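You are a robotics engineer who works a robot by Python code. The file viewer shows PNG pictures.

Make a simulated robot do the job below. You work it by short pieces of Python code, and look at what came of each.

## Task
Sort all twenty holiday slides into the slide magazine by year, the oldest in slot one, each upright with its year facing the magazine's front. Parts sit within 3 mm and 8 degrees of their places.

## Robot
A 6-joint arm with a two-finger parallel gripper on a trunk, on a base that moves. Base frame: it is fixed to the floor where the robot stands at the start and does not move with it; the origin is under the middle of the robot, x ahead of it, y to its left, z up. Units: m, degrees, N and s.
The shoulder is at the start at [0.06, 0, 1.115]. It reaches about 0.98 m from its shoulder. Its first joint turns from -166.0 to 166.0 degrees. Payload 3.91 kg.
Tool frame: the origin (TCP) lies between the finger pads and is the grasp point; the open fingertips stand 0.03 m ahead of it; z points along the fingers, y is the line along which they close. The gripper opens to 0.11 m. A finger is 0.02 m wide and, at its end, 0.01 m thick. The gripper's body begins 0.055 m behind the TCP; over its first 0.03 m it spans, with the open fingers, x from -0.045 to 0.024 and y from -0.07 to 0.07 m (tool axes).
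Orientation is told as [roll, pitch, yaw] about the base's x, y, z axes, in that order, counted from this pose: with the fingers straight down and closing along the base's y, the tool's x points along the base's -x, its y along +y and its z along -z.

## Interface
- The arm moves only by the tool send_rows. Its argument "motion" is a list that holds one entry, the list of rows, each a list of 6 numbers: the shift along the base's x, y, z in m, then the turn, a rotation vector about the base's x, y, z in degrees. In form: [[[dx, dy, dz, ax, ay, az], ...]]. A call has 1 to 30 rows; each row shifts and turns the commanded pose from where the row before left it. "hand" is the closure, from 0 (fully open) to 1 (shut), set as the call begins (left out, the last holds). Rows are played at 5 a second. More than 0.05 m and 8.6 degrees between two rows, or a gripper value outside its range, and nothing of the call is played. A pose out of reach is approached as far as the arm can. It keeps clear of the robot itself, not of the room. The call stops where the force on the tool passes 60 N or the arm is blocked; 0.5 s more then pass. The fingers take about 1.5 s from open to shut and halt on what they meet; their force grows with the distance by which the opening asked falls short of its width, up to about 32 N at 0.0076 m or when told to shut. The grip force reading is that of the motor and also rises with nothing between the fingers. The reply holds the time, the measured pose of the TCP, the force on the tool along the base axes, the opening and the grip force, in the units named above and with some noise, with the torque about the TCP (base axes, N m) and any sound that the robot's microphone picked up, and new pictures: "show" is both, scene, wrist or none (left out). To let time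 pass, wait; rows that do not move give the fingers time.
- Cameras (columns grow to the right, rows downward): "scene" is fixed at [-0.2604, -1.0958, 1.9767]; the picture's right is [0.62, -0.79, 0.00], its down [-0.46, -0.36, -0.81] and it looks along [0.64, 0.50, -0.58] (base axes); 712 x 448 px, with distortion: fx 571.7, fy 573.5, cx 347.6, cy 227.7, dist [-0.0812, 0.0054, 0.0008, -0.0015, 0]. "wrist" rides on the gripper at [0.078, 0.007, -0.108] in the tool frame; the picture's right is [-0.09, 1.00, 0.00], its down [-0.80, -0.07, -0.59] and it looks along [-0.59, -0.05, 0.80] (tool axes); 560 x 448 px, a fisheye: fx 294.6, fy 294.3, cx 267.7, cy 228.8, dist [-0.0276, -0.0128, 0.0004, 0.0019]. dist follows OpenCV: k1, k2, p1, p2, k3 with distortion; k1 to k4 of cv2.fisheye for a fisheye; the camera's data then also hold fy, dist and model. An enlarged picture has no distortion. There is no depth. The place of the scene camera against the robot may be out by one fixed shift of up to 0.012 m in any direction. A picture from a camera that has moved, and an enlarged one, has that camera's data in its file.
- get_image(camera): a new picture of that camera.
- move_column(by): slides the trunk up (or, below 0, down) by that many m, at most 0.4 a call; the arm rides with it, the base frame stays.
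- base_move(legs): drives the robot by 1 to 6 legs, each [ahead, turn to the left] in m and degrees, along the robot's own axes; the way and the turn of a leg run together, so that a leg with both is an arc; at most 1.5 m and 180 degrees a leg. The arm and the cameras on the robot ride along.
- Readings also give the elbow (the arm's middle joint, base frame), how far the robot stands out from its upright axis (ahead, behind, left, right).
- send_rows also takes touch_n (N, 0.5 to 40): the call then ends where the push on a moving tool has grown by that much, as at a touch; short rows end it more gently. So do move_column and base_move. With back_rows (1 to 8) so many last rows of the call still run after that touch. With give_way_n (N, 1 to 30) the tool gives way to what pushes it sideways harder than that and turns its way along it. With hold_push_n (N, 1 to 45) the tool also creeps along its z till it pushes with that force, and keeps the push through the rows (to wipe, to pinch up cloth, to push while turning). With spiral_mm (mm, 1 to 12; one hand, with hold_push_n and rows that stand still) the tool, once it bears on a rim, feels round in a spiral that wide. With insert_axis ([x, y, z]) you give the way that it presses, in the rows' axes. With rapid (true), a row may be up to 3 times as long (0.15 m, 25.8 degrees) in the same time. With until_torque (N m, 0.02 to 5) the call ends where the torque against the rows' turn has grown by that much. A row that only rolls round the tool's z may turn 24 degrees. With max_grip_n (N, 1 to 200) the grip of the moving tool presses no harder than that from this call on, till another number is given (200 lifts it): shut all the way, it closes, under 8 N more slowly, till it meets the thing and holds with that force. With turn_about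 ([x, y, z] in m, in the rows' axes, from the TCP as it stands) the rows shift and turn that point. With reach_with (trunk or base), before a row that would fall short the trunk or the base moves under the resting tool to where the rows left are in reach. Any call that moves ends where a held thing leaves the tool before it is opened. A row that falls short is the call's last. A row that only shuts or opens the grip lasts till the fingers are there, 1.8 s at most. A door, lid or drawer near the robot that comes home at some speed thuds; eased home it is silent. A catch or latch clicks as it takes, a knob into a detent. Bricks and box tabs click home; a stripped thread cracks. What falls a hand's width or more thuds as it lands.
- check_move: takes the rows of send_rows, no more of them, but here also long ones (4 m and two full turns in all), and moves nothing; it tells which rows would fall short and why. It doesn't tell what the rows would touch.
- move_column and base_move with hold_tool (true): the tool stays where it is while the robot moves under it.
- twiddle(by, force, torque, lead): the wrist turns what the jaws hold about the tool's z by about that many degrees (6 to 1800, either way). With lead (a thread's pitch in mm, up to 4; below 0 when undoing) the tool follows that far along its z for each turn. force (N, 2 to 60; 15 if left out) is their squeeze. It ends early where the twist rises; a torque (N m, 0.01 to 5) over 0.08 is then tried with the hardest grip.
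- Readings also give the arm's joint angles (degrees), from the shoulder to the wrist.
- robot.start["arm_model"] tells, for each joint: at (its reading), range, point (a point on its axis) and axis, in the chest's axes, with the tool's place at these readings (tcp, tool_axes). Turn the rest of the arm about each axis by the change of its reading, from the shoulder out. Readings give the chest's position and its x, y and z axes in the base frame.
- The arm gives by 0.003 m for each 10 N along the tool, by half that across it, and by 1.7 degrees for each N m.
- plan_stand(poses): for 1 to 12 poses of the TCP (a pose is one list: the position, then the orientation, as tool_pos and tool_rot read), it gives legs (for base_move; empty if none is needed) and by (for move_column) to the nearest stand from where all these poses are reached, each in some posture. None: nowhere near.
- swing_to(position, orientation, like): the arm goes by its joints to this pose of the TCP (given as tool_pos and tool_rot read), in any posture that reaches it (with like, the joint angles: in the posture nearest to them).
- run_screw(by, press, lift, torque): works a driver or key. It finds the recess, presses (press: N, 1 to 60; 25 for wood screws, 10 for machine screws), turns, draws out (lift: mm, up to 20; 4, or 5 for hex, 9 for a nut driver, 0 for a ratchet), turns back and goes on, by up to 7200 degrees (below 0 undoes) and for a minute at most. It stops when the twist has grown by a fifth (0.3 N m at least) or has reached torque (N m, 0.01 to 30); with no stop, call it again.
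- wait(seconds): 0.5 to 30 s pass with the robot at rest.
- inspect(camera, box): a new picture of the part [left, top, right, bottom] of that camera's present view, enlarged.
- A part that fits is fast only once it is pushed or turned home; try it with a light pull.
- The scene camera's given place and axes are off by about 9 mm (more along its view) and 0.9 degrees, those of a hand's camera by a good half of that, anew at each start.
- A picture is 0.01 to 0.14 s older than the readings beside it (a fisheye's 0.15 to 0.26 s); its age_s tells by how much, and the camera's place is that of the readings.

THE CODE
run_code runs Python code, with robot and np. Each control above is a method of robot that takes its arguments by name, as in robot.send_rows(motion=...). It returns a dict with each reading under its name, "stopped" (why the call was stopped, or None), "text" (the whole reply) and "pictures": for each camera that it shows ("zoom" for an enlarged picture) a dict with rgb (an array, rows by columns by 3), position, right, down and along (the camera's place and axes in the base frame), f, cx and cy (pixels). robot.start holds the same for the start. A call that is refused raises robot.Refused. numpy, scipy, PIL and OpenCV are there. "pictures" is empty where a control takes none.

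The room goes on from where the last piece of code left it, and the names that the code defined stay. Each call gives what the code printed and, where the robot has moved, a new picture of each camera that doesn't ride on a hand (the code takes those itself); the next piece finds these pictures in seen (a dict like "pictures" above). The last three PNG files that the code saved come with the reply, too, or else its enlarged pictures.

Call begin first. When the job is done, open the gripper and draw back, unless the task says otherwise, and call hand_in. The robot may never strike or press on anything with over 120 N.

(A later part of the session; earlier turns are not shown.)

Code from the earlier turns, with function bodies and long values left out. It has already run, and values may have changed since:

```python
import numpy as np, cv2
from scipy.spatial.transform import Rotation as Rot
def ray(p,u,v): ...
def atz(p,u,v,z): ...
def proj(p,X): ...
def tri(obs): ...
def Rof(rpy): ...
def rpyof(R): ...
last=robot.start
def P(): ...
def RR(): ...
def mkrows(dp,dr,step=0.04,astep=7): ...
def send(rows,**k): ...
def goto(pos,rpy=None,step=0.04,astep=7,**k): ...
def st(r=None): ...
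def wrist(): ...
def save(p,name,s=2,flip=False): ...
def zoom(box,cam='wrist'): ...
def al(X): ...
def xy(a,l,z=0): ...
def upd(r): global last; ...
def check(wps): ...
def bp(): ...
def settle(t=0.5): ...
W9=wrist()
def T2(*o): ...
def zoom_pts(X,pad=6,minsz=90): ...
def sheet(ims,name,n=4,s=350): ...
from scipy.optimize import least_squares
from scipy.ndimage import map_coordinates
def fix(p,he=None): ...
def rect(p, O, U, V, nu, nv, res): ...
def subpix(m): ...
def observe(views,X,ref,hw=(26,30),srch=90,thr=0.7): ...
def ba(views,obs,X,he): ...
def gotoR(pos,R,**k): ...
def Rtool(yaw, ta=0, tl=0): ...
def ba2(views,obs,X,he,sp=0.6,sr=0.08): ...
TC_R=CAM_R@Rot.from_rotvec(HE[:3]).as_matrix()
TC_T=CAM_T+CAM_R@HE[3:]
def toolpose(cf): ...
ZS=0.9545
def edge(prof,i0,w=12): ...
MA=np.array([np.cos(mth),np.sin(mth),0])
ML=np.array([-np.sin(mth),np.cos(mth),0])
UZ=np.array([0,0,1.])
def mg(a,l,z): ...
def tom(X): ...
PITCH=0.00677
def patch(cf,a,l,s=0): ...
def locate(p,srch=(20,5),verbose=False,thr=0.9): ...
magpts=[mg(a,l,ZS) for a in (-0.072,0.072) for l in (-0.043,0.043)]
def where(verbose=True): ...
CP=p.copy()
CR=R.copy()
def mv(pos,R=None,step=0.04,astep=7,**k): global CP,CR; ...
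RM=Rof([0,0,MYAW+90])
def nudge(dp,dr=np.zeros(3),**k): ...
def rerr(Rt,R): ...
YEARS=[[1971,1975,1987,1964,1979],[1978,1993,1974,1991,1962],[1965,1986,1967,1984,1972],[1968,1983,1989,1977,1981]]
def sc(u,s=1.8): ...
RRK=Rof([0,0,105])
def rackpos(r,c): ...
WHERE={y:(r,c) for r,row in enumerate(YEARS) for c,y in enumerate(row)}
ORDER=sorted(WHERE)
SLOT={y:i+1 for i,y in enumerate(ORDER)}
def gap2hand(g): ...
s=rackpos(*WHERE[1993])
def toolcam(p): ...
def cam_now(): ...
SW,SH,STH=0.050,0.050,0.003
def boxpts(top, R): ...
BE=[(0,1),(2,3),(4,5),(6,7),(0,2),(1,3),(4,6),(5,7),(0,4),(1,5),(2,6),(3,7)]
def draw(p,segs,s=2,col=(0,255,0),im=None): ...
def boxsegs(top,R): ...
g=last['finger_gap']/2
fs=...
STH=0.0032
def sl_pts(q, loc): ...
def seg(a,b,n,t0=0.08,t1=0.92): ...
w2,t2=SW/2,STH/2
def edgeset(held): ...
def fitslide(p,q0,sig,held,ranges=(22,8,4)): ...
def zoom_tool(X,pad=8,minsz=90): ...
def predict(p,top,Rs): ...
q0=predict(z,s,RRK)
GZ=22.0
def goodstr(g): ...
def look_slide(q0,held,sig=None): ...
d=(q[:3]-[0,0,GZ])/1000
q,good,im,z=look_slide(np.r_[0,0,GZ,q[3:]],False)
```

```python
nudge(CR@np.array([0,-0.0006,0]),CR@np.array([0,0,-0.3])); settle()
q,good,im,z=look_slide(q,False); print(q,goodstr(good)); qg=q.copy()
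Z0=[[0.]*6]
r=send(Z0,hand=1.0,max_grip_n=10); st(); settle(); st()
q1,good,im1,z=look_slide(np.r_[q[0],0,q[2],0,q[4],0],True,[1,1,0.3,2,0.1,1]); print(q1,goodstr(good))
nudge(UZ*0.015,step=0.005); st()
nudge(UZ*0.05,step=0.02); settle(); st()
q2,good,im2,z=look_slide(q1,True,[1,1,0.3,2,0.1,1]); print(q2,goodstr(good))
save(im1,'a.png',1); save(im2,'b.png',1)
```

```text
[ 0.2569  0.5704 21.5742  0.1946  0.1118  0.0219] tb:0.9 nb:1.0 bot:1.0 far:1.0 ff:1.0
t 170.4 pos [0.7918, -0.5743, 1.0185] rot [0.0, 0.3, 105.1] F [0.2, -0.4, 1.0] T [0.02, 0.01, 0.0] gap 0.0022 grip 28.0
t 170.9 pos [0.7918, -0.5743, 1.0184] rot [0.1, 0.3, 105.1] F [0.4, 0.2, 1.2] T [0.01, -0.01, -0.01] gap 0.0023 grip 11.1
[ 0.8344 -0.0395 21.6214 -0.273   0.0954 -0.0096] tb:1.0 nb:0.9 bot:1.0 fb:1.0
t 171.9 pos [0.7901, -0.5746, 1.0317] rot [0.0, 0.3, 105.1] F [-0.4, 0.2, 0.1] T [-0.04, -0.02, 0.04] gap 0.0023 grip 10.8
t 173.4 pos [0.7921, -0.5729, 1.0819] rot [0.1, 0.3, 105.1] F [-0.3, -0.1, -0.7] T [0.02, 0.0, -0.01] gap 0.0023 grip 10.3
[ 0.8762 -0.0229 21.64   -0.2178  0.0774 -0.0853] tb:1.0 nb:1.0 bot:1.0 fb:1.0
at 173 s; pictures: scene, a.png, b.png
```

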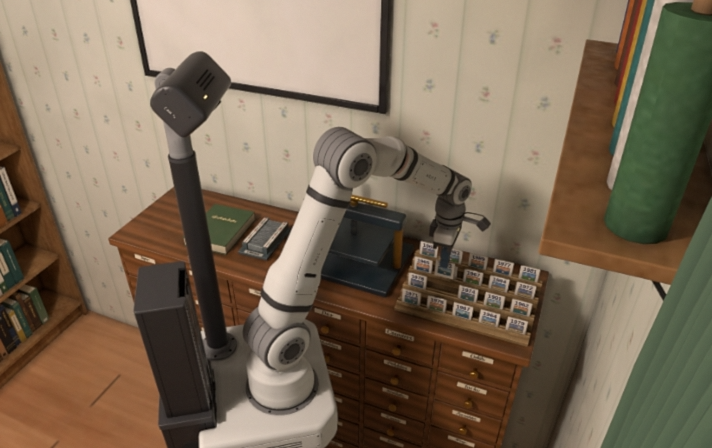

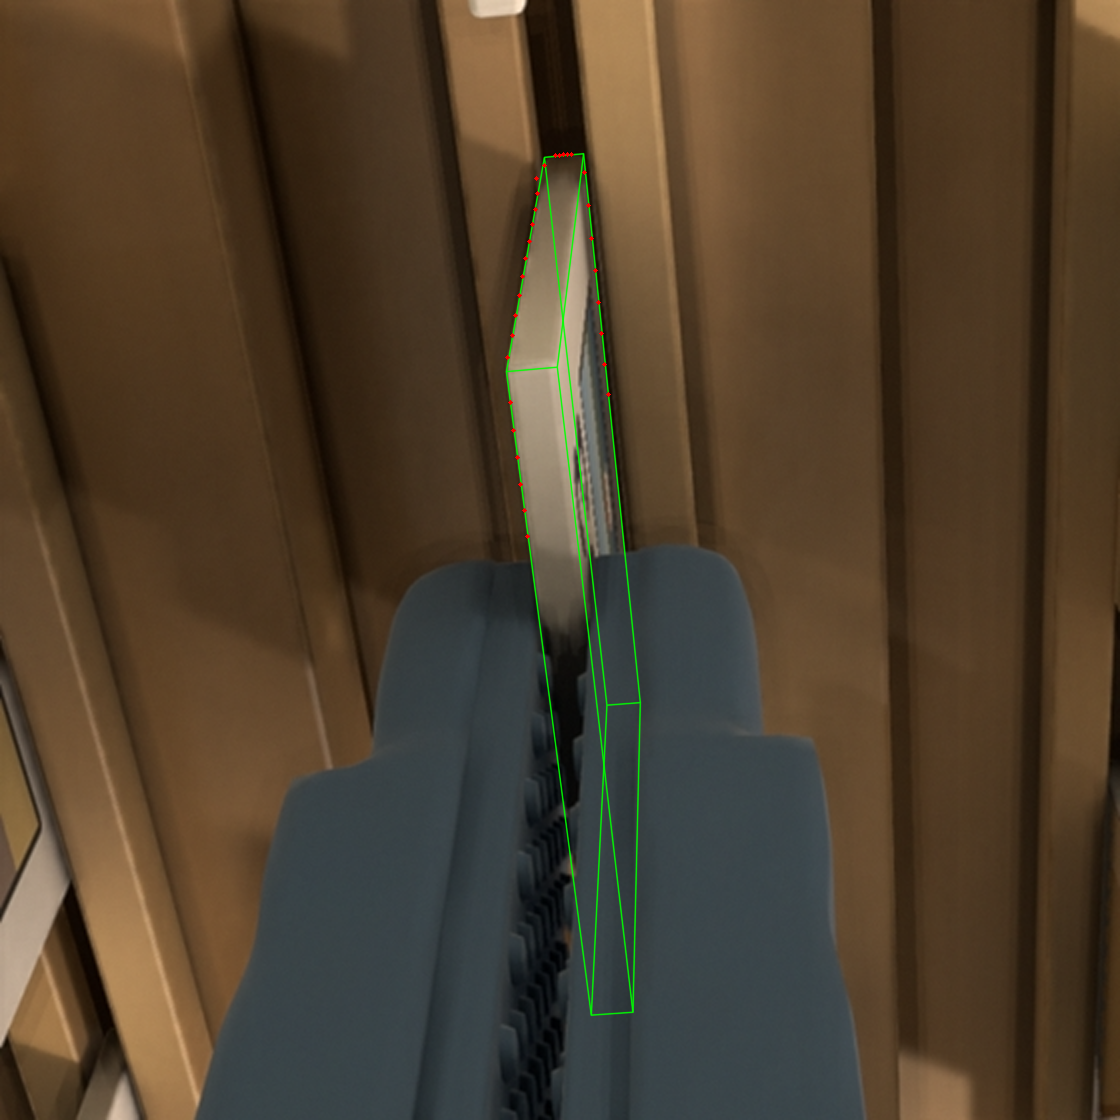

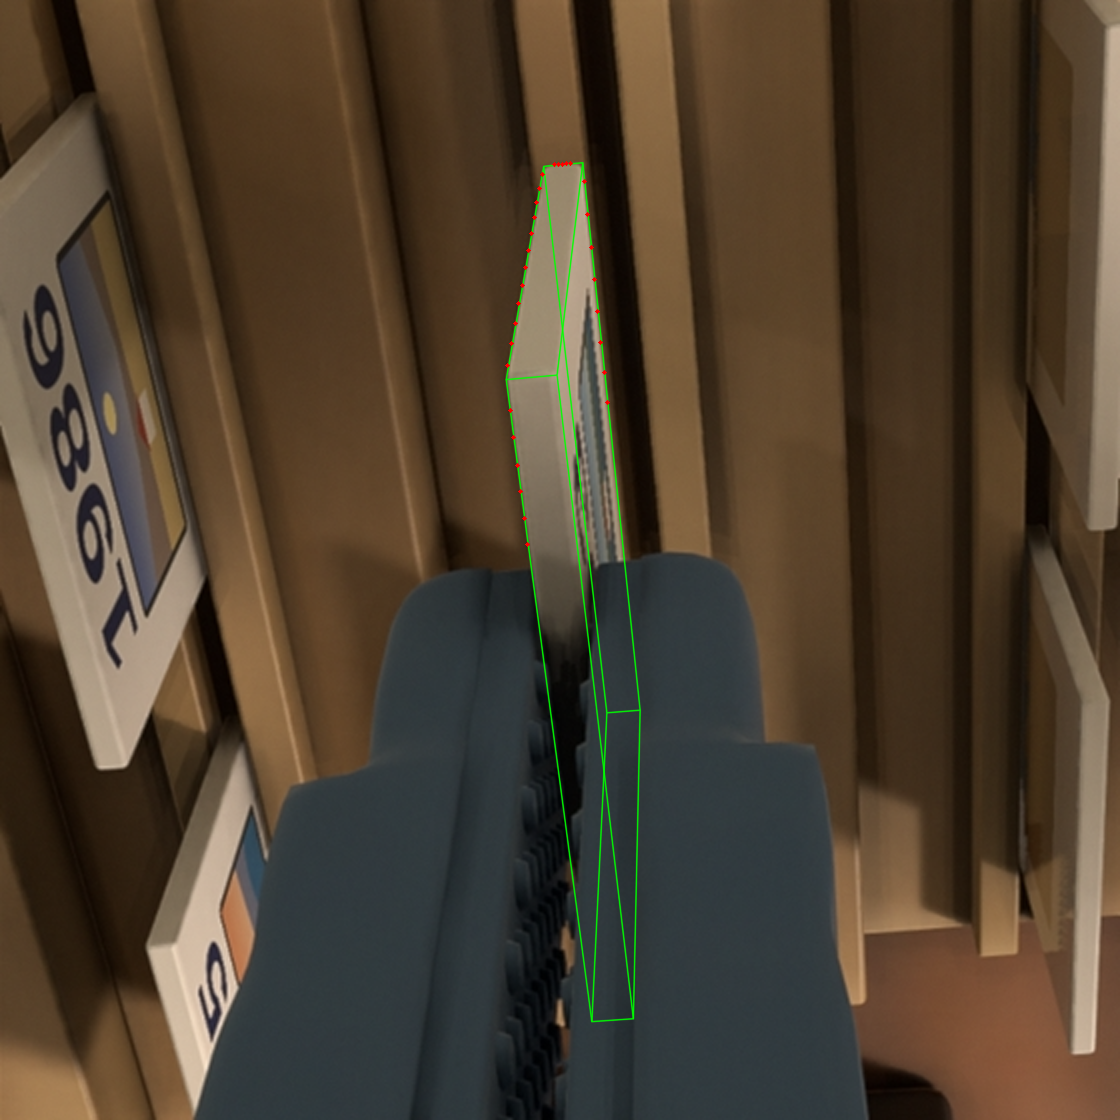

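```python
ZT=1.13
def slot_a(k): return (k-10.5)*PITCH
def tool_for(q,bottom):
    Rt=RM@Rot.from_rotvec(q[3:6],degrees=True).as_matrix().T
    return bottom-Rt@sl_pts(q,np.array([0,0,SH])),Rt
def held_pose(q,verbose=False):
    c=locate(zoom_pts(magpts,pad=3),verbose=verbose); tp,R=toolpose(c)
    b=tp+R@sl_pts(q,np.array([0,0,SH])); Rs=R@Rot.from_rotvec(q[3:6],degrees=True).as_matrix()
    return b,Rs,c
def mrot(v): return np.array([v@MA,v@ML,v[2]])
qh=q2.copy()
cur=al(CP)
mv(xy(cur[0],cur[1],ZT)); mv(xy(0.55,cur[1],ZT)); mv(xy(0.55,-0.18,ZT),RM)
tp,Rt=tool_for(qh,mg(slot_a(20),0,0.985)); mv(np.r_[tp[:2],ZT],Rt); mv(tp,Rt); settle(); st()
b,Rs,c=held_pose(qh,True); print((tom(b)-[slot_a(20),0,0])*1000,mrot(rerr(RM,Rs)))
tb=mg(slot_a(20),0,0.959)
nudge(tb-b,rerr(RM,Rs),step=0.01); settle()
b,Rs,c=held_pose(qh,True); print((tom(b)-[slot_a(20),0,0])*1000,mrot(rerr(RM,Rs)))
save(c,'a.png',2)
q3,good,im3,z=look_slide(qh,True,[1,1,0.3,2,0.1,1]); print(q3,goodstr(good)); save(z,'b.png',2)
```

```text
t 183.7 pos [0.7655, 0.0234, 1.0567] rot [-0.1, -0.1, 106.6] F [0.0, -0.2, 0.0] T [0.02, -0.04, 0.0] gap 0.0023 grip 11.4
n 13 rms 0.021 [ 0.01 -0.02  0.06] [ 0.87 -0.2  -0.3 ]
[  0.4166   1.4822 985.4436] [ 0.0918 -0.0848  0.3161]
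n 12 rms 0.024 [-0.02 -0.02  0.01] [0.61 0.29 0.5 ]
[ -0.2803   0.0053 958.7775] [ 0.1028 -0.1396 -0.1929]
[ 0.9184  0.0766 21.6144 -0.0733  0.0753 -0.279 ] tb:1.0 nb:0.8 bot:1.0 fb:1.0
at 185 s; pictures: scene, a.png, b.png
```

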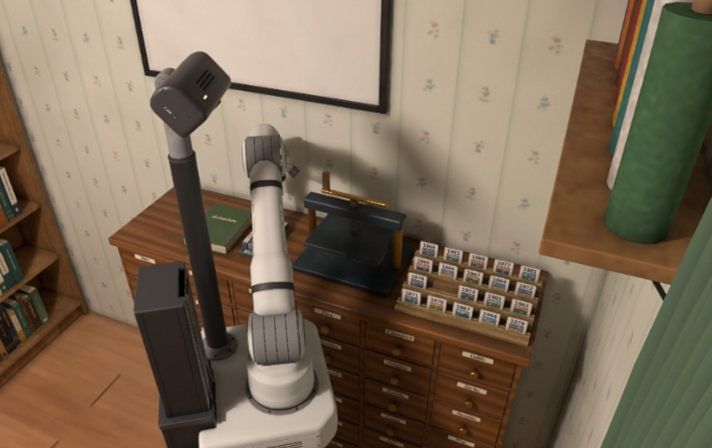

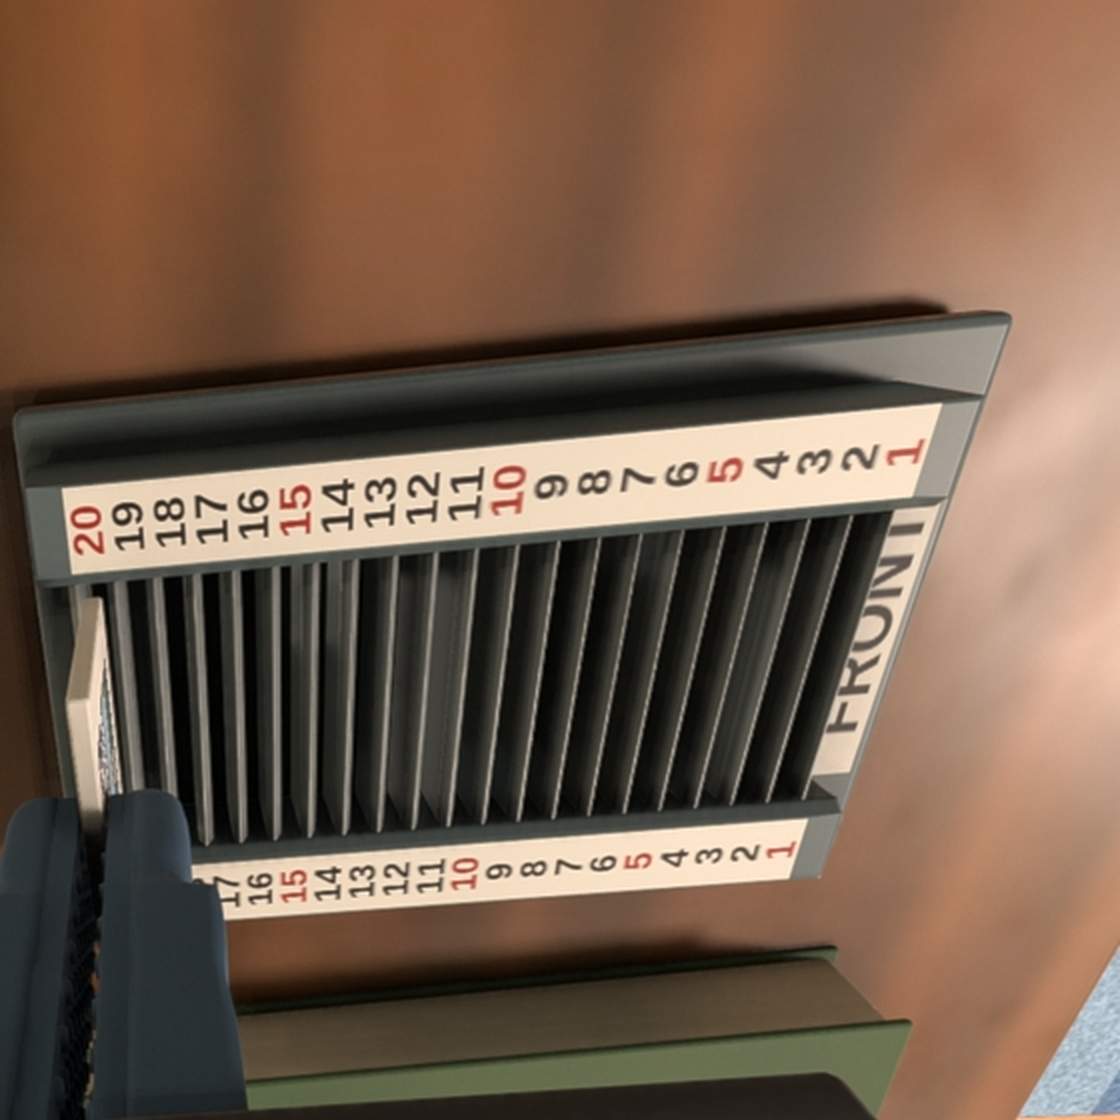

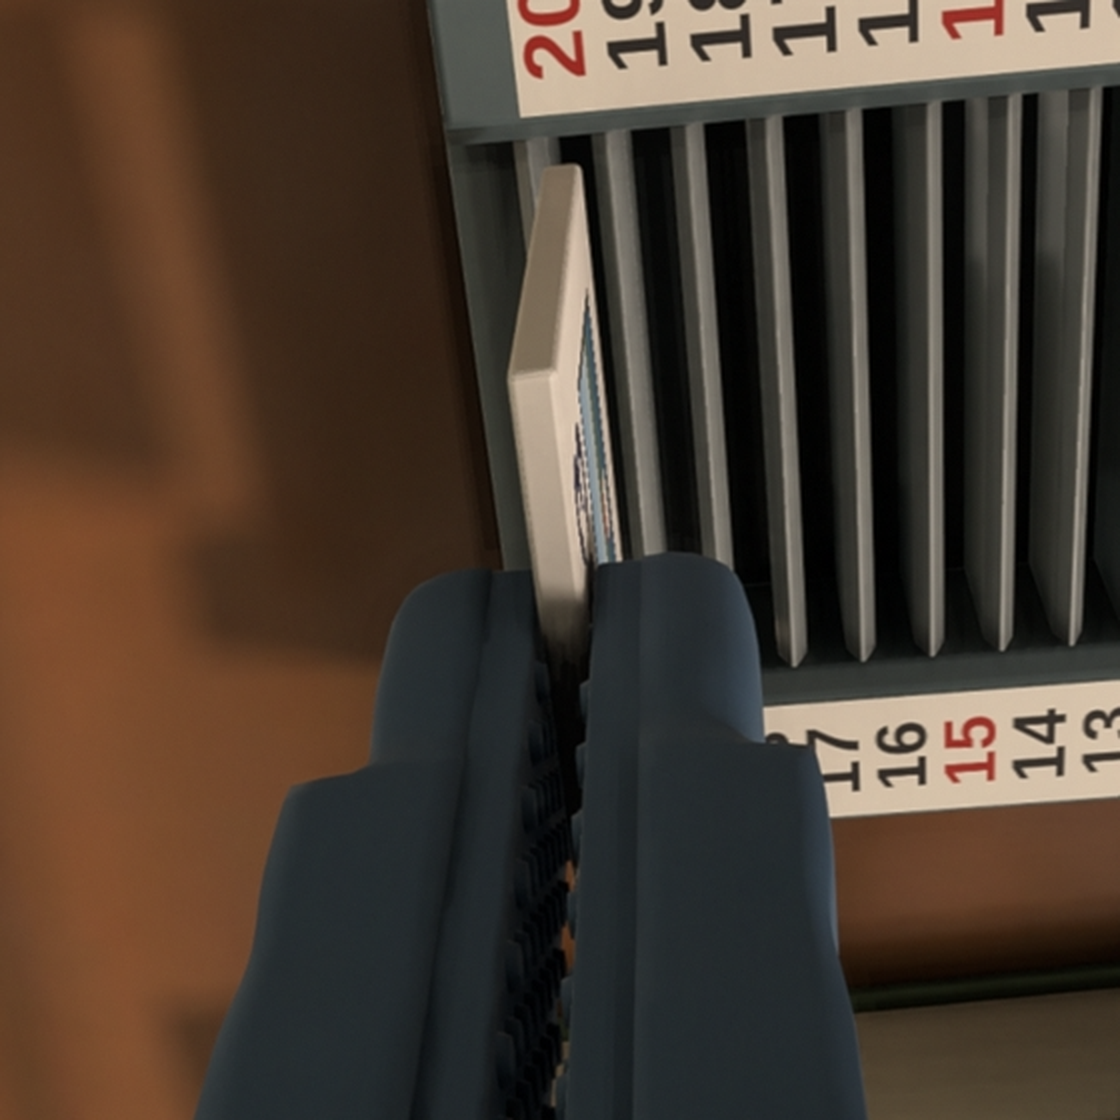

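```python
r=nudge(-UZ*(b[2]-0.9415),step=0.003,touch_n=4); settle(); st()
b,Rs,c=held_pose(qh,True); print((tom(b)-[slot_a(20),0,0])*1000,mrot(rerr(RM,Rs)))
q3,good,im3,z=look_slide(qh,True,[1,1,0.3,2,0.1,1]); print(q3,goodstr(good)); save(im3,'a.png',1)
if not r['stopped']:
    r=nudge(-UZ*0.013,step=0.001,touch_n=2.5); print(r['text']); settle(); st()
    b,Rs,c=held_pose(qh,True); print((tom(b)-[slot_a(20),0,0])*1000,mrot(rerr(RM,Rs)))
    q3,good,im3,z=look_slide(qh,True,[1,1,0.3,2,0.1,1]); print(q3,goodstr(good)); save(im3,'b.png',1)
```

```text
t 187.6 pos [0.7641, 0.0218, 1.0129] rot [-0.1, 0.0, 107.1] F [1.1, 0.0, 0.2] T [0.02, 0.05, 0.0] gap 0.0023 grip 10.7
n 12 rms 0.026 [-0.01  0.03 -0.07] [0.44 0.81 0.02]
[  0.051    0.3679 941.5107] [ 0.0842 -0.1197 -0.1788]
[ 0.3336  0.504  21.5581  0.4028 -2.854  -1.9415] tb:1.0 nb:0.7 bot:1.0 fb:0.8
STOPPED: stopped in row 14: the force on the tool changed by as much as was asked; the commanded pose now lies on the row's line, as far along as the tool got
command pose reset
time_s: 191.7
tool_pos: [0.7645, 0.022, 1.002]
tool_rot: [-0.1, 0.1, 107.1]
ft_force: [0.4, 0.5, 0.6]
wrist_torque: [0.03, 0.0, -0.03]
finger_gap: 0.0023
grip_force: 11.0
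joint angles: [-84.7, 47.4, 0.0, 72.5, -0.1, 60.0, -61.6]
elbow: [0.5272, -0.219, 1.3581]
joints allow a turn about the tool's z of: [230.0, -110.0]
trunk travel left (down, up): [-0.54, 0.07]
robot x, y, heading: [0.2531, -0.408, -39.2]
stands out: [0.26, 0.26, 0.717, 0.263]
chest position: [0.2551, -0.4102, 1.1156]
chest axes: [[0.7736, -0.6336, 0.0], [0.6336, 0.7736, -0.0001], [0.0, 0.0001, 1.0]]
stopped in row 14: the force on the tool changed by as much as was asked; the commanded pose now lies on the row's line, as far along as the tool got
t 192.2 pos [0.7645, 0.022, 1.002] rot [-0.1, 0.1, 107.1] F [-0.2, -0.6, 0.2] T [-0.02, -0.03, 0.0] gap 0.0023 grip 11.1
n 12 rms 0.032 [ 0.    0.   -0.06] [ 0.27 -0.04 -0.2 ]
[ -0.2609   0.144  930.1591] [ 0.0947 -0.1397 -0.1792]
[ 1.6063 -0.1909 21.6266  1.3452  0.1148  0.615 ] tb:1.0 nb:0.2 bot:0.4 fb:0.8
at 192 s; pictures: scene, a.png, b.png
```

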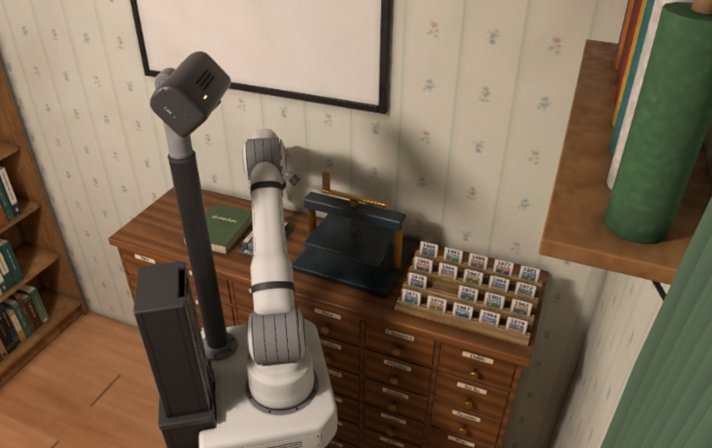

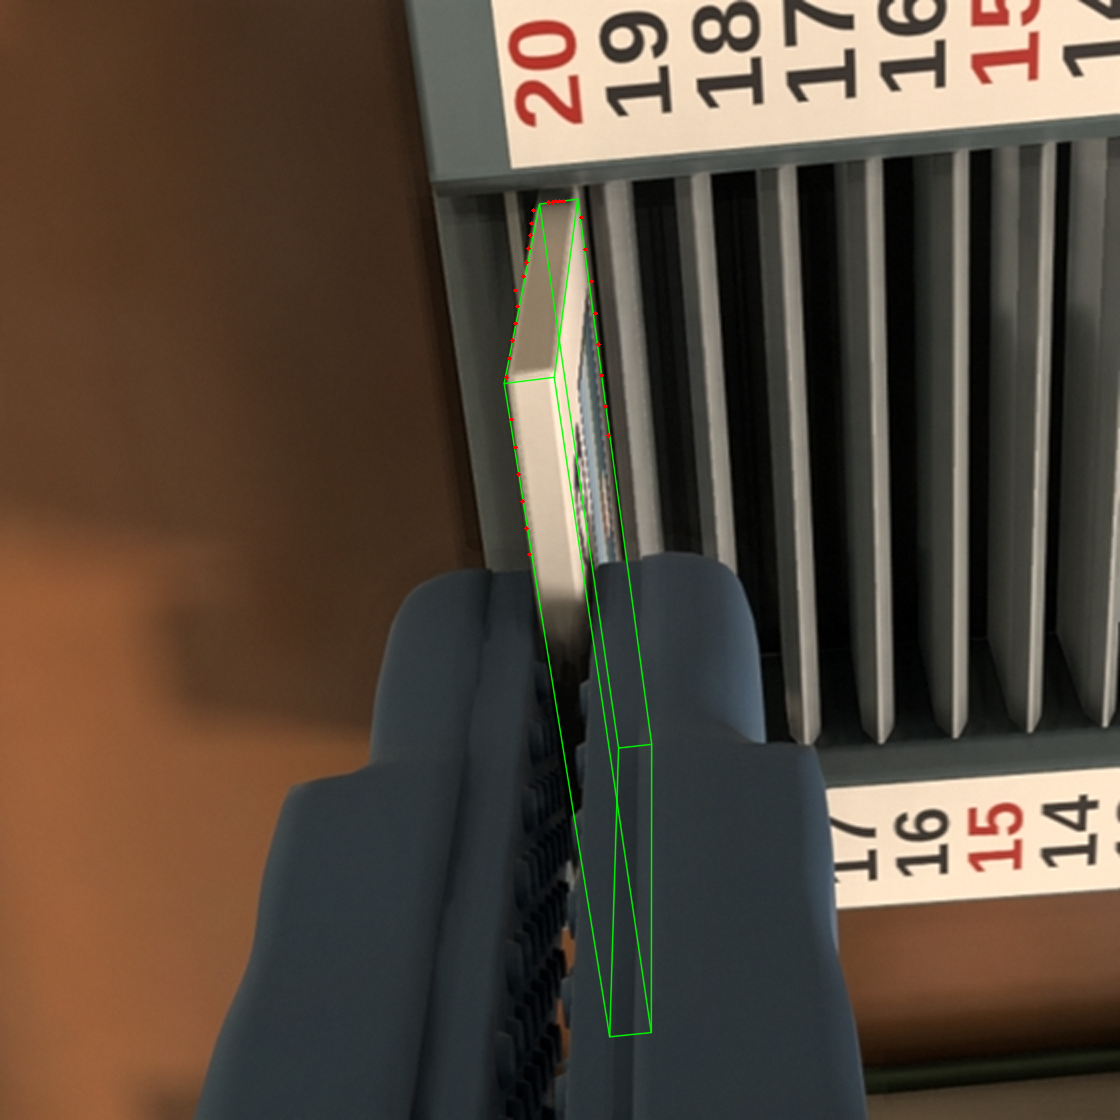

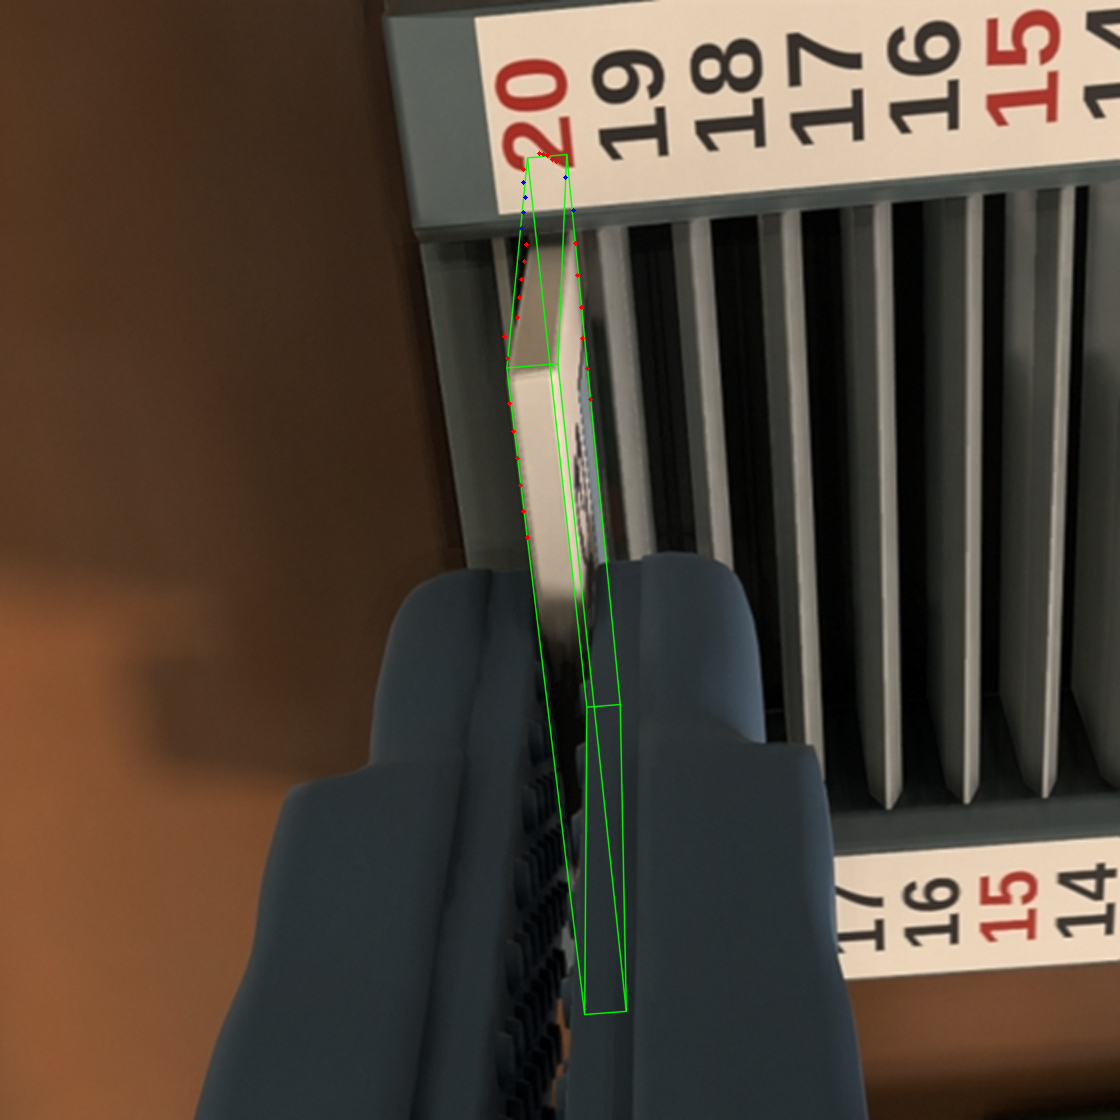

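```python
ZF=0.9303
r=send(Z0,hand=gap2hand(0.010)); st()
nudge(UZ*0.012,step=0.004); nudge(UZ*0.03-MA*0.02); settle(); st()
def view_mag(k,name='a.png'):
    pts=magpts+[mg(a,l,ZF+SH) for a in (slot_a(k),0.068) for l in (-0.025,0.025)]
    c=locate(zoom_pts(pts,pad=3),verbose=True)
    z=zoom_pts([mg(slot_a(k)+da,l,zz) for da in (-0.01,0.02) for l in (-0.04,0.03) for zz in (ZS,ZF+SH)],pad=3)
    z=dict(z,position=c['position'],right=c['right'],down=c['down'],along=c['along'])
    segs=[]
    for j in range(k,21):
        B=boxpts(mg(slot_a(j),0,ZF+SH),RM); segs+=[(B[0],B[2]),(B[4],B[6])]
    B=boxpts(mg(slot_a(k),0,ZF+SH),RM); segs+=[(B[0],B[4]),(B[2],B[6])]
    im=draw(z,segs)
    if name: save(im,name,1)
    return c,z,im
c,z,im=view_mag(20)
```

```text
t 192.8 pos [0.7646, 0.0221, 1.0018] rot [-0.1, 0.1, 107.1] F [0.0, -1.2, -0.6] T [0.02, -0.03, 0.01] gap 0.0089 grip 0.0
t 195.3 pos [0.7454, 0.0151, 1.0427] rot [-0.3, 0.0, 107.1] F [0.0, 0.0, 1.3] T [0.02, 0.01, -0.03] gap 0.0089 grip 0.1
n 11 rms 0.021 [ 0.01 -0.02  0.11] [ 1.52 -0.38 -0.13]
at 195 s; pictures: scene, a.png
```

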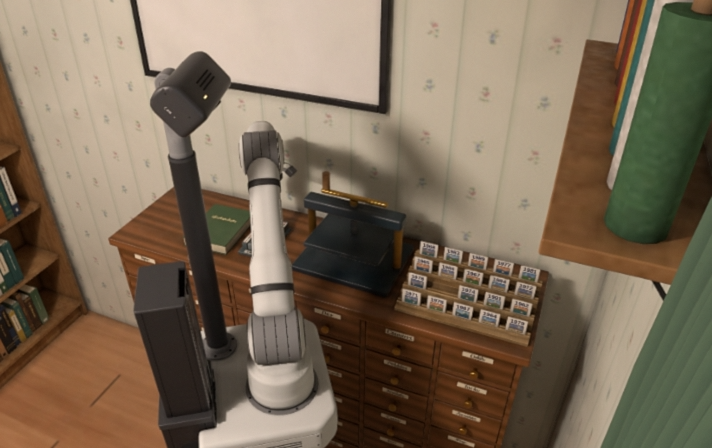

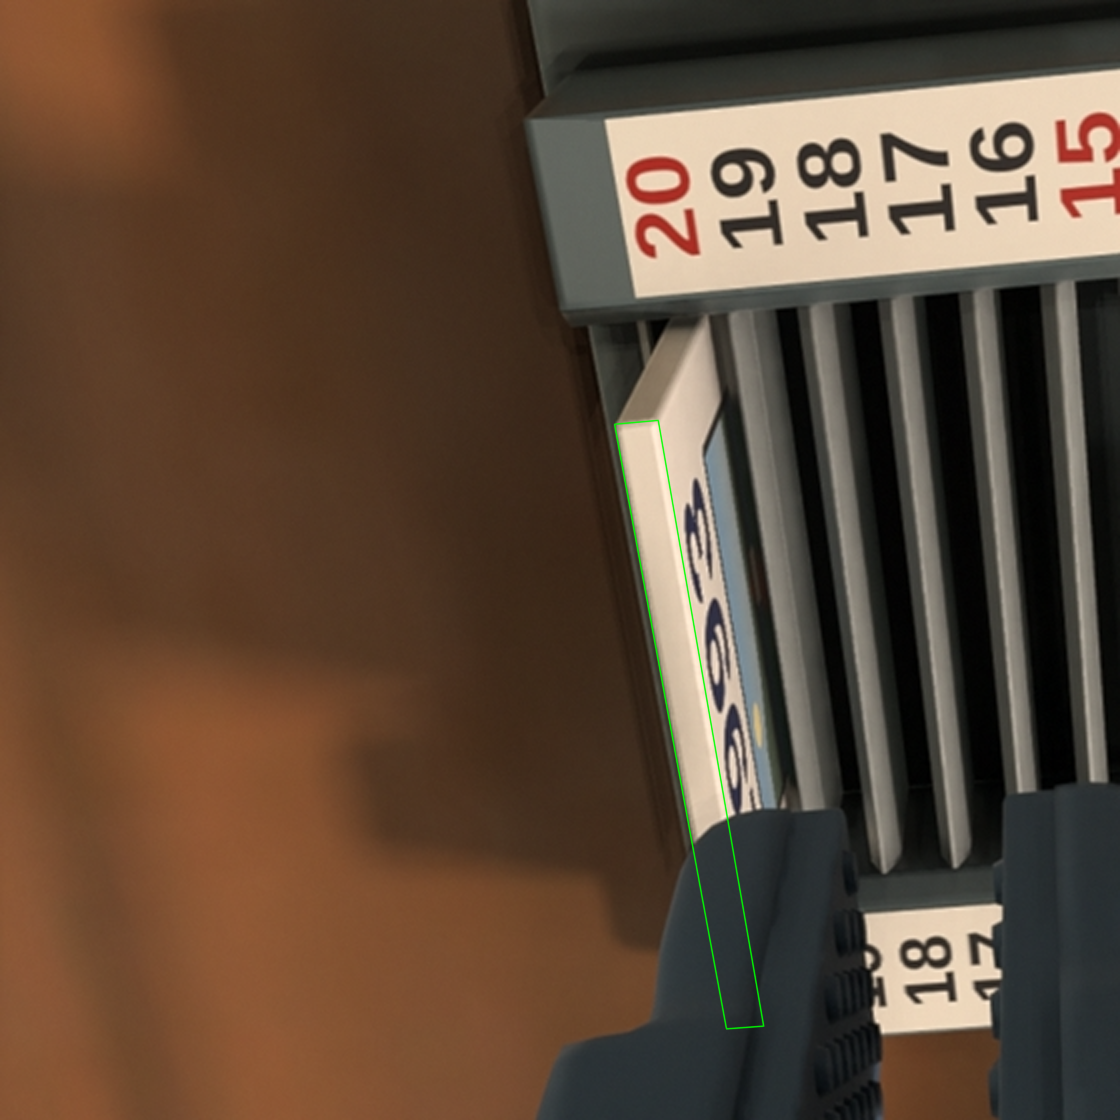

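```python
class Halt(Exception): pass
DBG={}
def need(ok,msg,im=None):
    if not ok:
        if im is not None: save(im,'halt.png',1)
        raise Halt(msg)
def sm(r):
    need(not r['stopped'] and 'out of reach' not in r['text'],'move stopped: '+r['text']); return r
def pick(y):
    s=rackpos(*WHERE[y]); sa=al(s); cur=al(CP)
    sm(mv(xy(cur[0],cur[1],ZT),hand=gap2hand(0.016)))
    if cur[1]>-0.65:
        sm(mv(xy(0.55,cur[1],ZT))); sm(mv(xy(0.55,sa[1],ZT),RRK))
    sm(mv(xy(sa[0],sa[1],ZT),RRK)); sm(mv(s+UZ*0.045,step=0.025)); settle()
    z=zoom_pts(list(boxpts(s,RRK)),pad=16)
    q0=predict(z,s,RRK); q,good,im=fitslide(z,q0,[2,2,1,2,0.1,1],False); DBG['hover']=im
    need(min(good['tb'],good['nb'])>=0.7 and max(good['bot'],good['far'])>=0.8 and np.abs(q-q0)[:3].max()<3.5,f'hover fit {q0} {q} {good}',im)
    sm(nudge(CR@((q[:3]-[0,0,GZ])/1000),step=0.01)); settle()
    q,good,im,z=look_slide(np.r_[0,0,GZ,q[3:]],False)
    for it in range(2):
        need(min(good['tb'],good['nb'])>=0.6 and max(good['bot'],good['far'])>=0.8,f'grasp fit {q} {good}',im)
        if abs(q[1])<0.65 and abs(q[0])<1.5 and abs(q[2]-GZ)<0.9: break
        d=0.6*(q[:3]-[0,0,GZ]); sm(nudge(CR@(d/1000))); settle()
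        q,good,im,z=look_slide(np.r_[q[:3]-d,q[3:]],False)
    DBG['grasp']=im; qg=q.copy()
    need(abs(q[1])<1.2 and abs(q[2]-GZ)<1.5,f'not centred {q}',im)
    send(Z0,hand=1.0,max_grip_n=10); settle(); F=last['ft_force']
    need(0.0012<last['finger_gap']<0.004,f'gap {last["finger_gap"]}')
    sm(nudge(UZ*0.015,step=0.005)); sm(nudge(UZ*0.045,step=0.02)); settle()
    q,good,im,z=look_slide(np.r_[q[0],0,q[2],0,q[4],0],True,[1,1,0.3,2,0.1,1]); DBG['held']=im
    print(y,'grasp',qg.round(1),'F',F,'held',q.round(1),goodstr(good),'gap',last['finger_gap'])
    need(min(good.values())>=0.6 and abs(q[0]-qg[0])<1.6 and abs(q[4]-qg[4])<0.6 and abs(q[1])<0.6 and abs(q[3])<1.5,'held fit',im)
    return q
def carry(y,q):
    k=SLOT[y]; cur=al(CP)
    sm(mv(xy(cur[0],cur[1],ZT))); sm(mv(xy(0.55,cur[1],ZT))); sm(mv(xy(0.55,-0.18,ZT),RM))
    tp,Rt=tool_for(q,mg(slot_a(k)-0.002,0,0.990)); sm(mv(np.r_[tp[:2],ZT-0.02],Rt)); sm(mv(tp,Rt,step=0.025)); settle()
def insert(y,q):
    k=SLOT[y]; tb=mg(slot_a(k),0,0.959)
    b,Rs,c=held_pose(q); need(c['n']>=5 and c['rms']<0.15,'locate',c['rgb'])
    need(np.linalg.norm((b-mg(slot_a(k)-0.002,0,0.990)))<0.004,f'far off {tom(b)}',c['rgb'])
    e=rerr(RM,Rs); e=np.where(np.abs(e)>0.3,e*0.6,0)
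    sm(nudge(tb-b,e,step=0.008,touch_n=4)); settle()
    for it in range(4):
        b,Rs,c=held_pose(q); d=(tom(b)-tom(tb))*1000
        if abs(d[0])<0.5 and abs(d[1])<0.45: break
        if it<3: sm(nudge(0.65*(tb-b)*[1,1,0])); settle()
    need(abs(d[0])<1 and abs(d[1])<1,f'not aligned {d}',c['rgb'])
    q3,good,im,z=look_slide(q,True,[1,1,0.3,2,0.1,1]); DBG['over']=im
    need(abs(q3[0]-q[0])<0.7 or good['bot']<0.6,f'slide moved in hand {q3} {good}',im)
    zrel=ZF+SH+0.0018+0.03-(q[2]/1000+SH)   # slide bottom when the fingertips are 1.8 mm over the neighbours
    r=nudge(-UZ*(b[2]-zrel),step=0.003,touch_n=4); settle(); F=last['ft_force']
    b,Rs,c=held_pose(q); DBG['in']=c
    print('  slot',k,'over',d.round(1),'rot',mrot(rerr(RM,Rs)).round(1),'in',((tom(b)-[slot_a(k),0,ZF])*1000).round(1),'F',F,'n',c['n'])
    need(not r['stopped'] and np.abs(F).max()<3,'touch on the way in',c['rgb'])
def release(y):
    k=SLOT[y]
    send(Z0,hand=gap2hand(0.010)); settle()
    sm(nudge(UZ*0.012,step=0.004)); sm(mv(mg(slot_a(k)-0.025,0.025,1.06),step=0.025)); settle()
    c,z,im=view_mag(k,None); DBG[y]=im; return im
q=pick(1991); carry(1991,q); insert(1991,q)
save(DBG['over'],'a.png',1); save(DBG['in'],'b.png',2)
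```

```text
1991 grasp [-0.5 -0.1 22.7 -0.3  0.2 -0.1] F [-0.5, 0.2, 0.1] held [ 0.1 -0.1 22.7 -0.   0.2 -0. ] tb:1.0 nb:0.9 bot:0.8 fb:1.0 gap 0.0023
  slot 19 over [ 0.3  0.2 -0.3] rot [-0.3  0.2 -0. ] in [0.4 0.3 9.8] F [-0.4, 1.9, 1.3] n 12
at 225 s; pictures: scene, a.png, b.png
```

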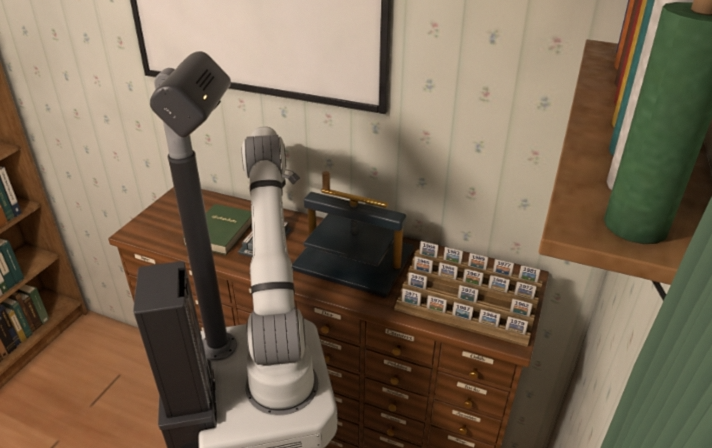

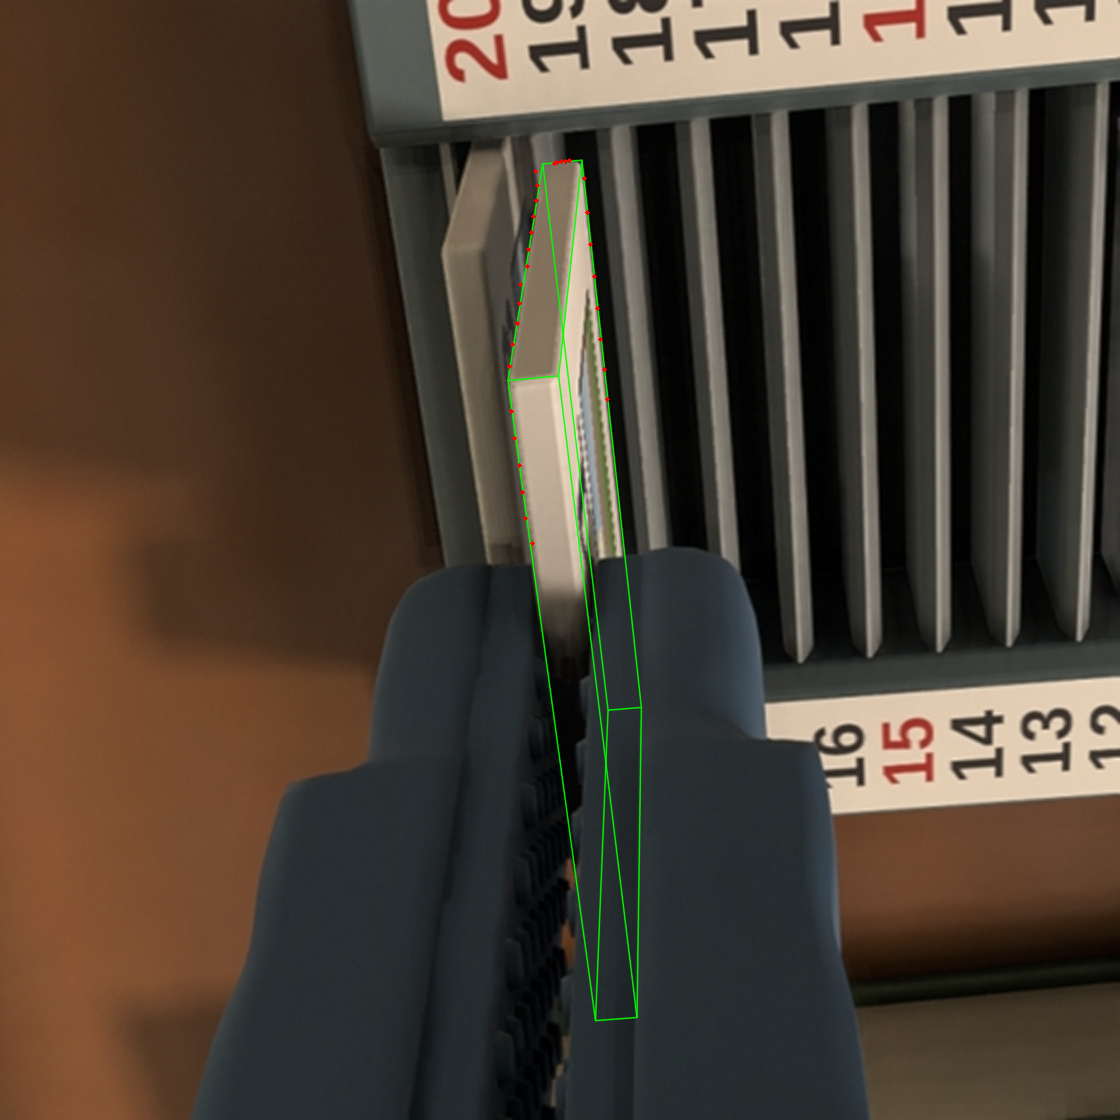

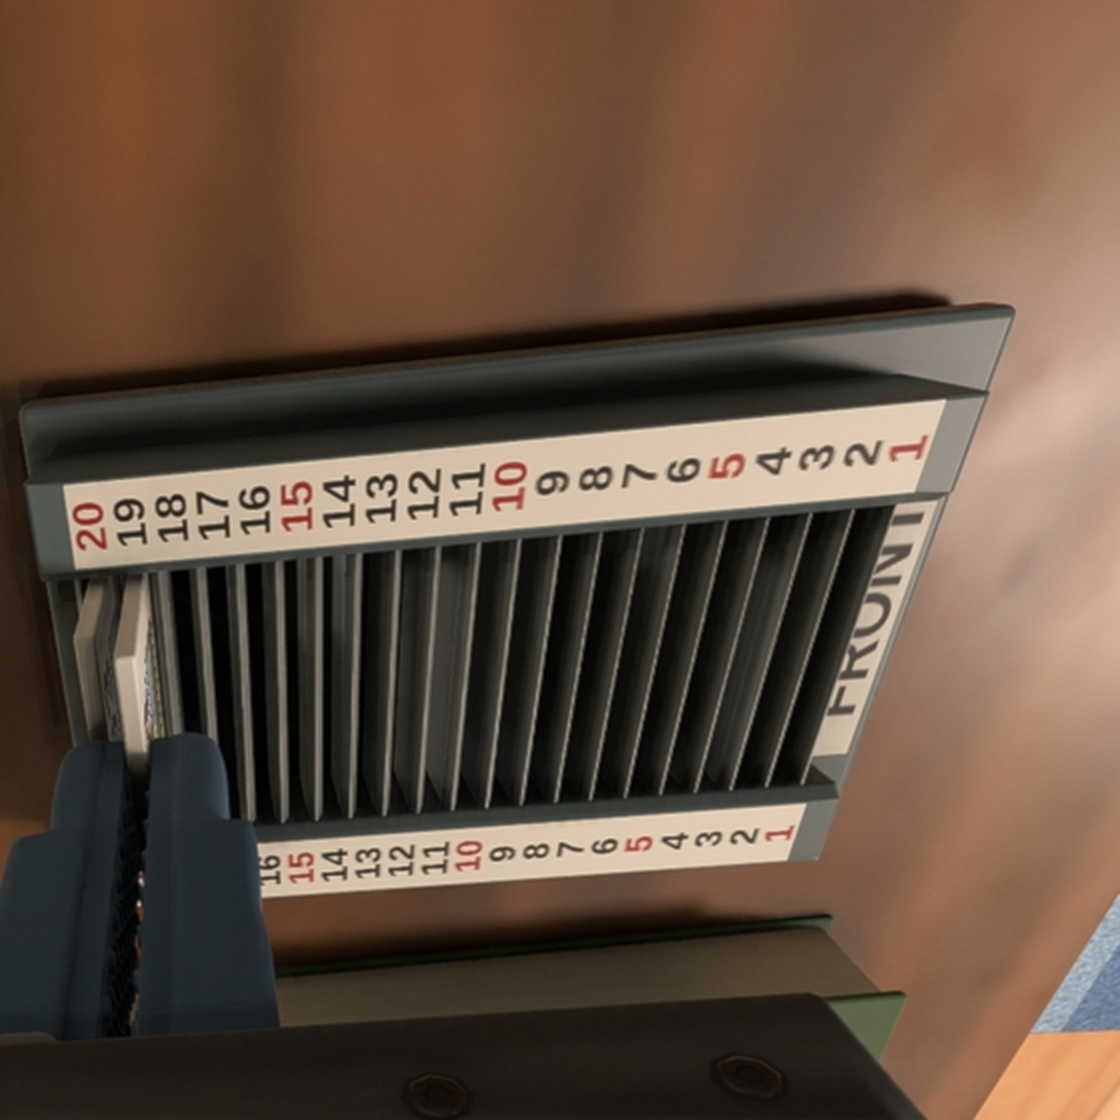

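```python
settle(1.5); st()
im=release(1991); save(im,'a.png',1)
```

```text
t 226.8 pos [0.7584, 0.0189, 1.0123] rot [-0.1, -0.5, 106.9] F [-0.5, 2.1, 0.9] T [0.15, 0.04, 0.01] gap 0.0023 grip 11.0
n 13 rms 0.019 [-0.   -0.02  0.03] [ 0.32  0.29 -0.34]
at 231 s; pictures: scene, a.png
```

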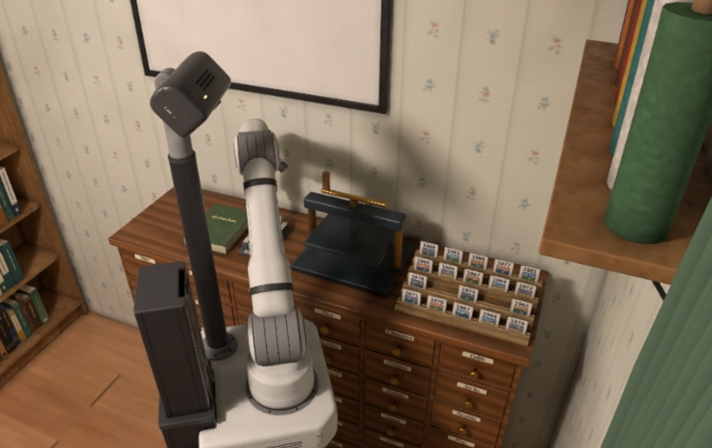

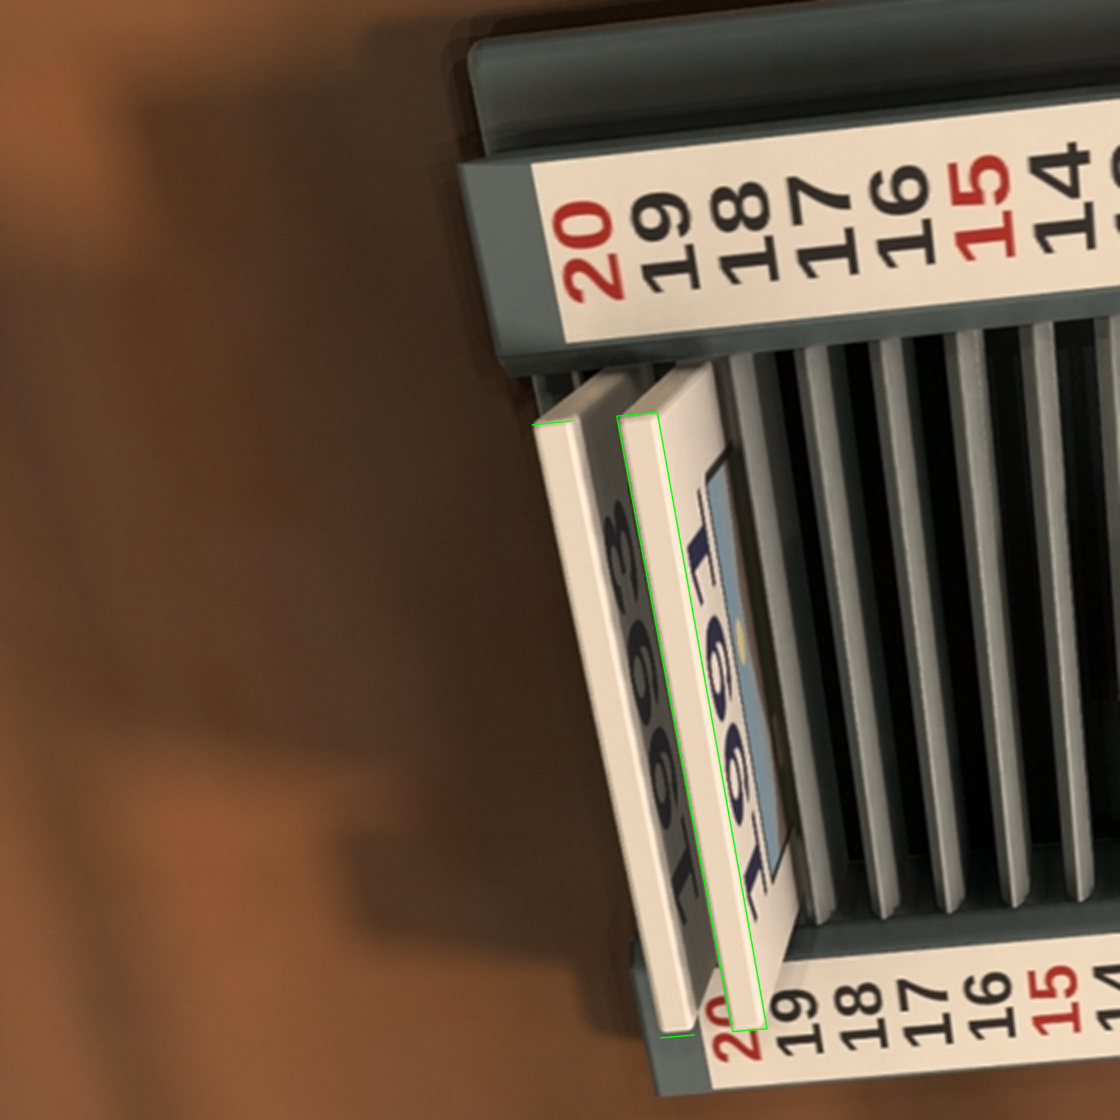

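```python
LB=0.0006
def insert(y,q):
    k=SLOT[y]; tb=mg(slot_a(k),LB,0.959)
    b,Rs,c=held_pose(q); need(c['n']>=5 and c['rms']<0.15,'locate',c['rgb'])
    need(np.linalg.norm((b-mg(slot_a(k)-0.002,0,0.990)))<0.004,f'far off {tom(b)}',c['rgb'])
    e=rerr(RM,Rs); e=np.where(np.abs(e)>0.3,e*0.6,0)
    sm(nudge(tb-b,e,step=0.008,touch_n=4)); settle()
    for it in range(4):
        b,Rs,c=held_pose(q); d=(tom(b)-tom(tb))*1000
        if abs(d[0])<0.5 and abs(d[1])<0.45: break
        if it<3: sm(nudge(0.65*(tb-b)*[1,1,0])); settle()
    need(abs(d[0])<1 and abs(d[1])<1,f'not aligned {d}',c['rgb'])
    q3,good,im,z=look_slide(q,True,[1,1,0.3,2,0.1,1]); DBG['over']=im
    need(abs(q3[0]-q[0])<0.7 or good['bot']<0.6,f'slide moved in hand {q3} {good}',im)
    zrel=ZF+SH+0.0018+0.03-(q[2]/1000+SH)
    r=nudge(-UZ*(b[2]-zrel),step=0.003,touch_n=4); settle(1.0); F=last['ft_force']
    b,Rs,c=held_pose(q); DBG['in']=c
    print('  slot',k,'over',d.round(1),'x',q3[0].round(1),'rot',mrot(rerr(RM,Rs)).round(1),'in',((tom(b)-[slot_a(k),0,ZF])*1000).round(1),'F',mrot(np.array(F)).round(1),'n',c['n'])
    need(not r['stopped'] and np.abs(F).max()<3.5,'touch on the way in',c['rgb'])
def do(y):
    global qcur
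    qcur=pick(y); carry(y,qcur); insert(y,qcur); return release(y)
im=do(1989); save(im,'a.png',1)
```

```text
Traceback (most recent call last):
  File "code44", line 24, in <module>
    im=do(1989); save(im,'a.png',1)
  File "code44", line 23, in do
    qcur=pick(y); carry(y,qcur); insert(y,qcur); return release(y)
  File "code42", line 22, in pick
    need(min(good['tb'],good['nb'])>=0.6 and max(good['bot'],good['far'])>=0.8,f'grasp fit {q} {good}',im)
    ~~~~^^^^^^^^^^^^^^^^^^^^^^^^^^^^^^^^^^^^^^^^^^^^^^^^^^^^^^^^^^^^^^^^^^^^^^^^^^^^^^^^^^^^^^^^^^^^^^^^^^
  File "code42", line 7, in need
    raise Halt(msg)
Halt: grasp fit [ 0.7254 -0.758  22.5859 -3.7235  0.0116 -0.1727] {np.str_('tb'): 1.0, np.str_('nb'): 0.2, np.str_('bot'): 0.6, np.str_('far'): 0.2, np.str_('ff'): 0.2}
at 242 s; pictures: scene, halt.png
```

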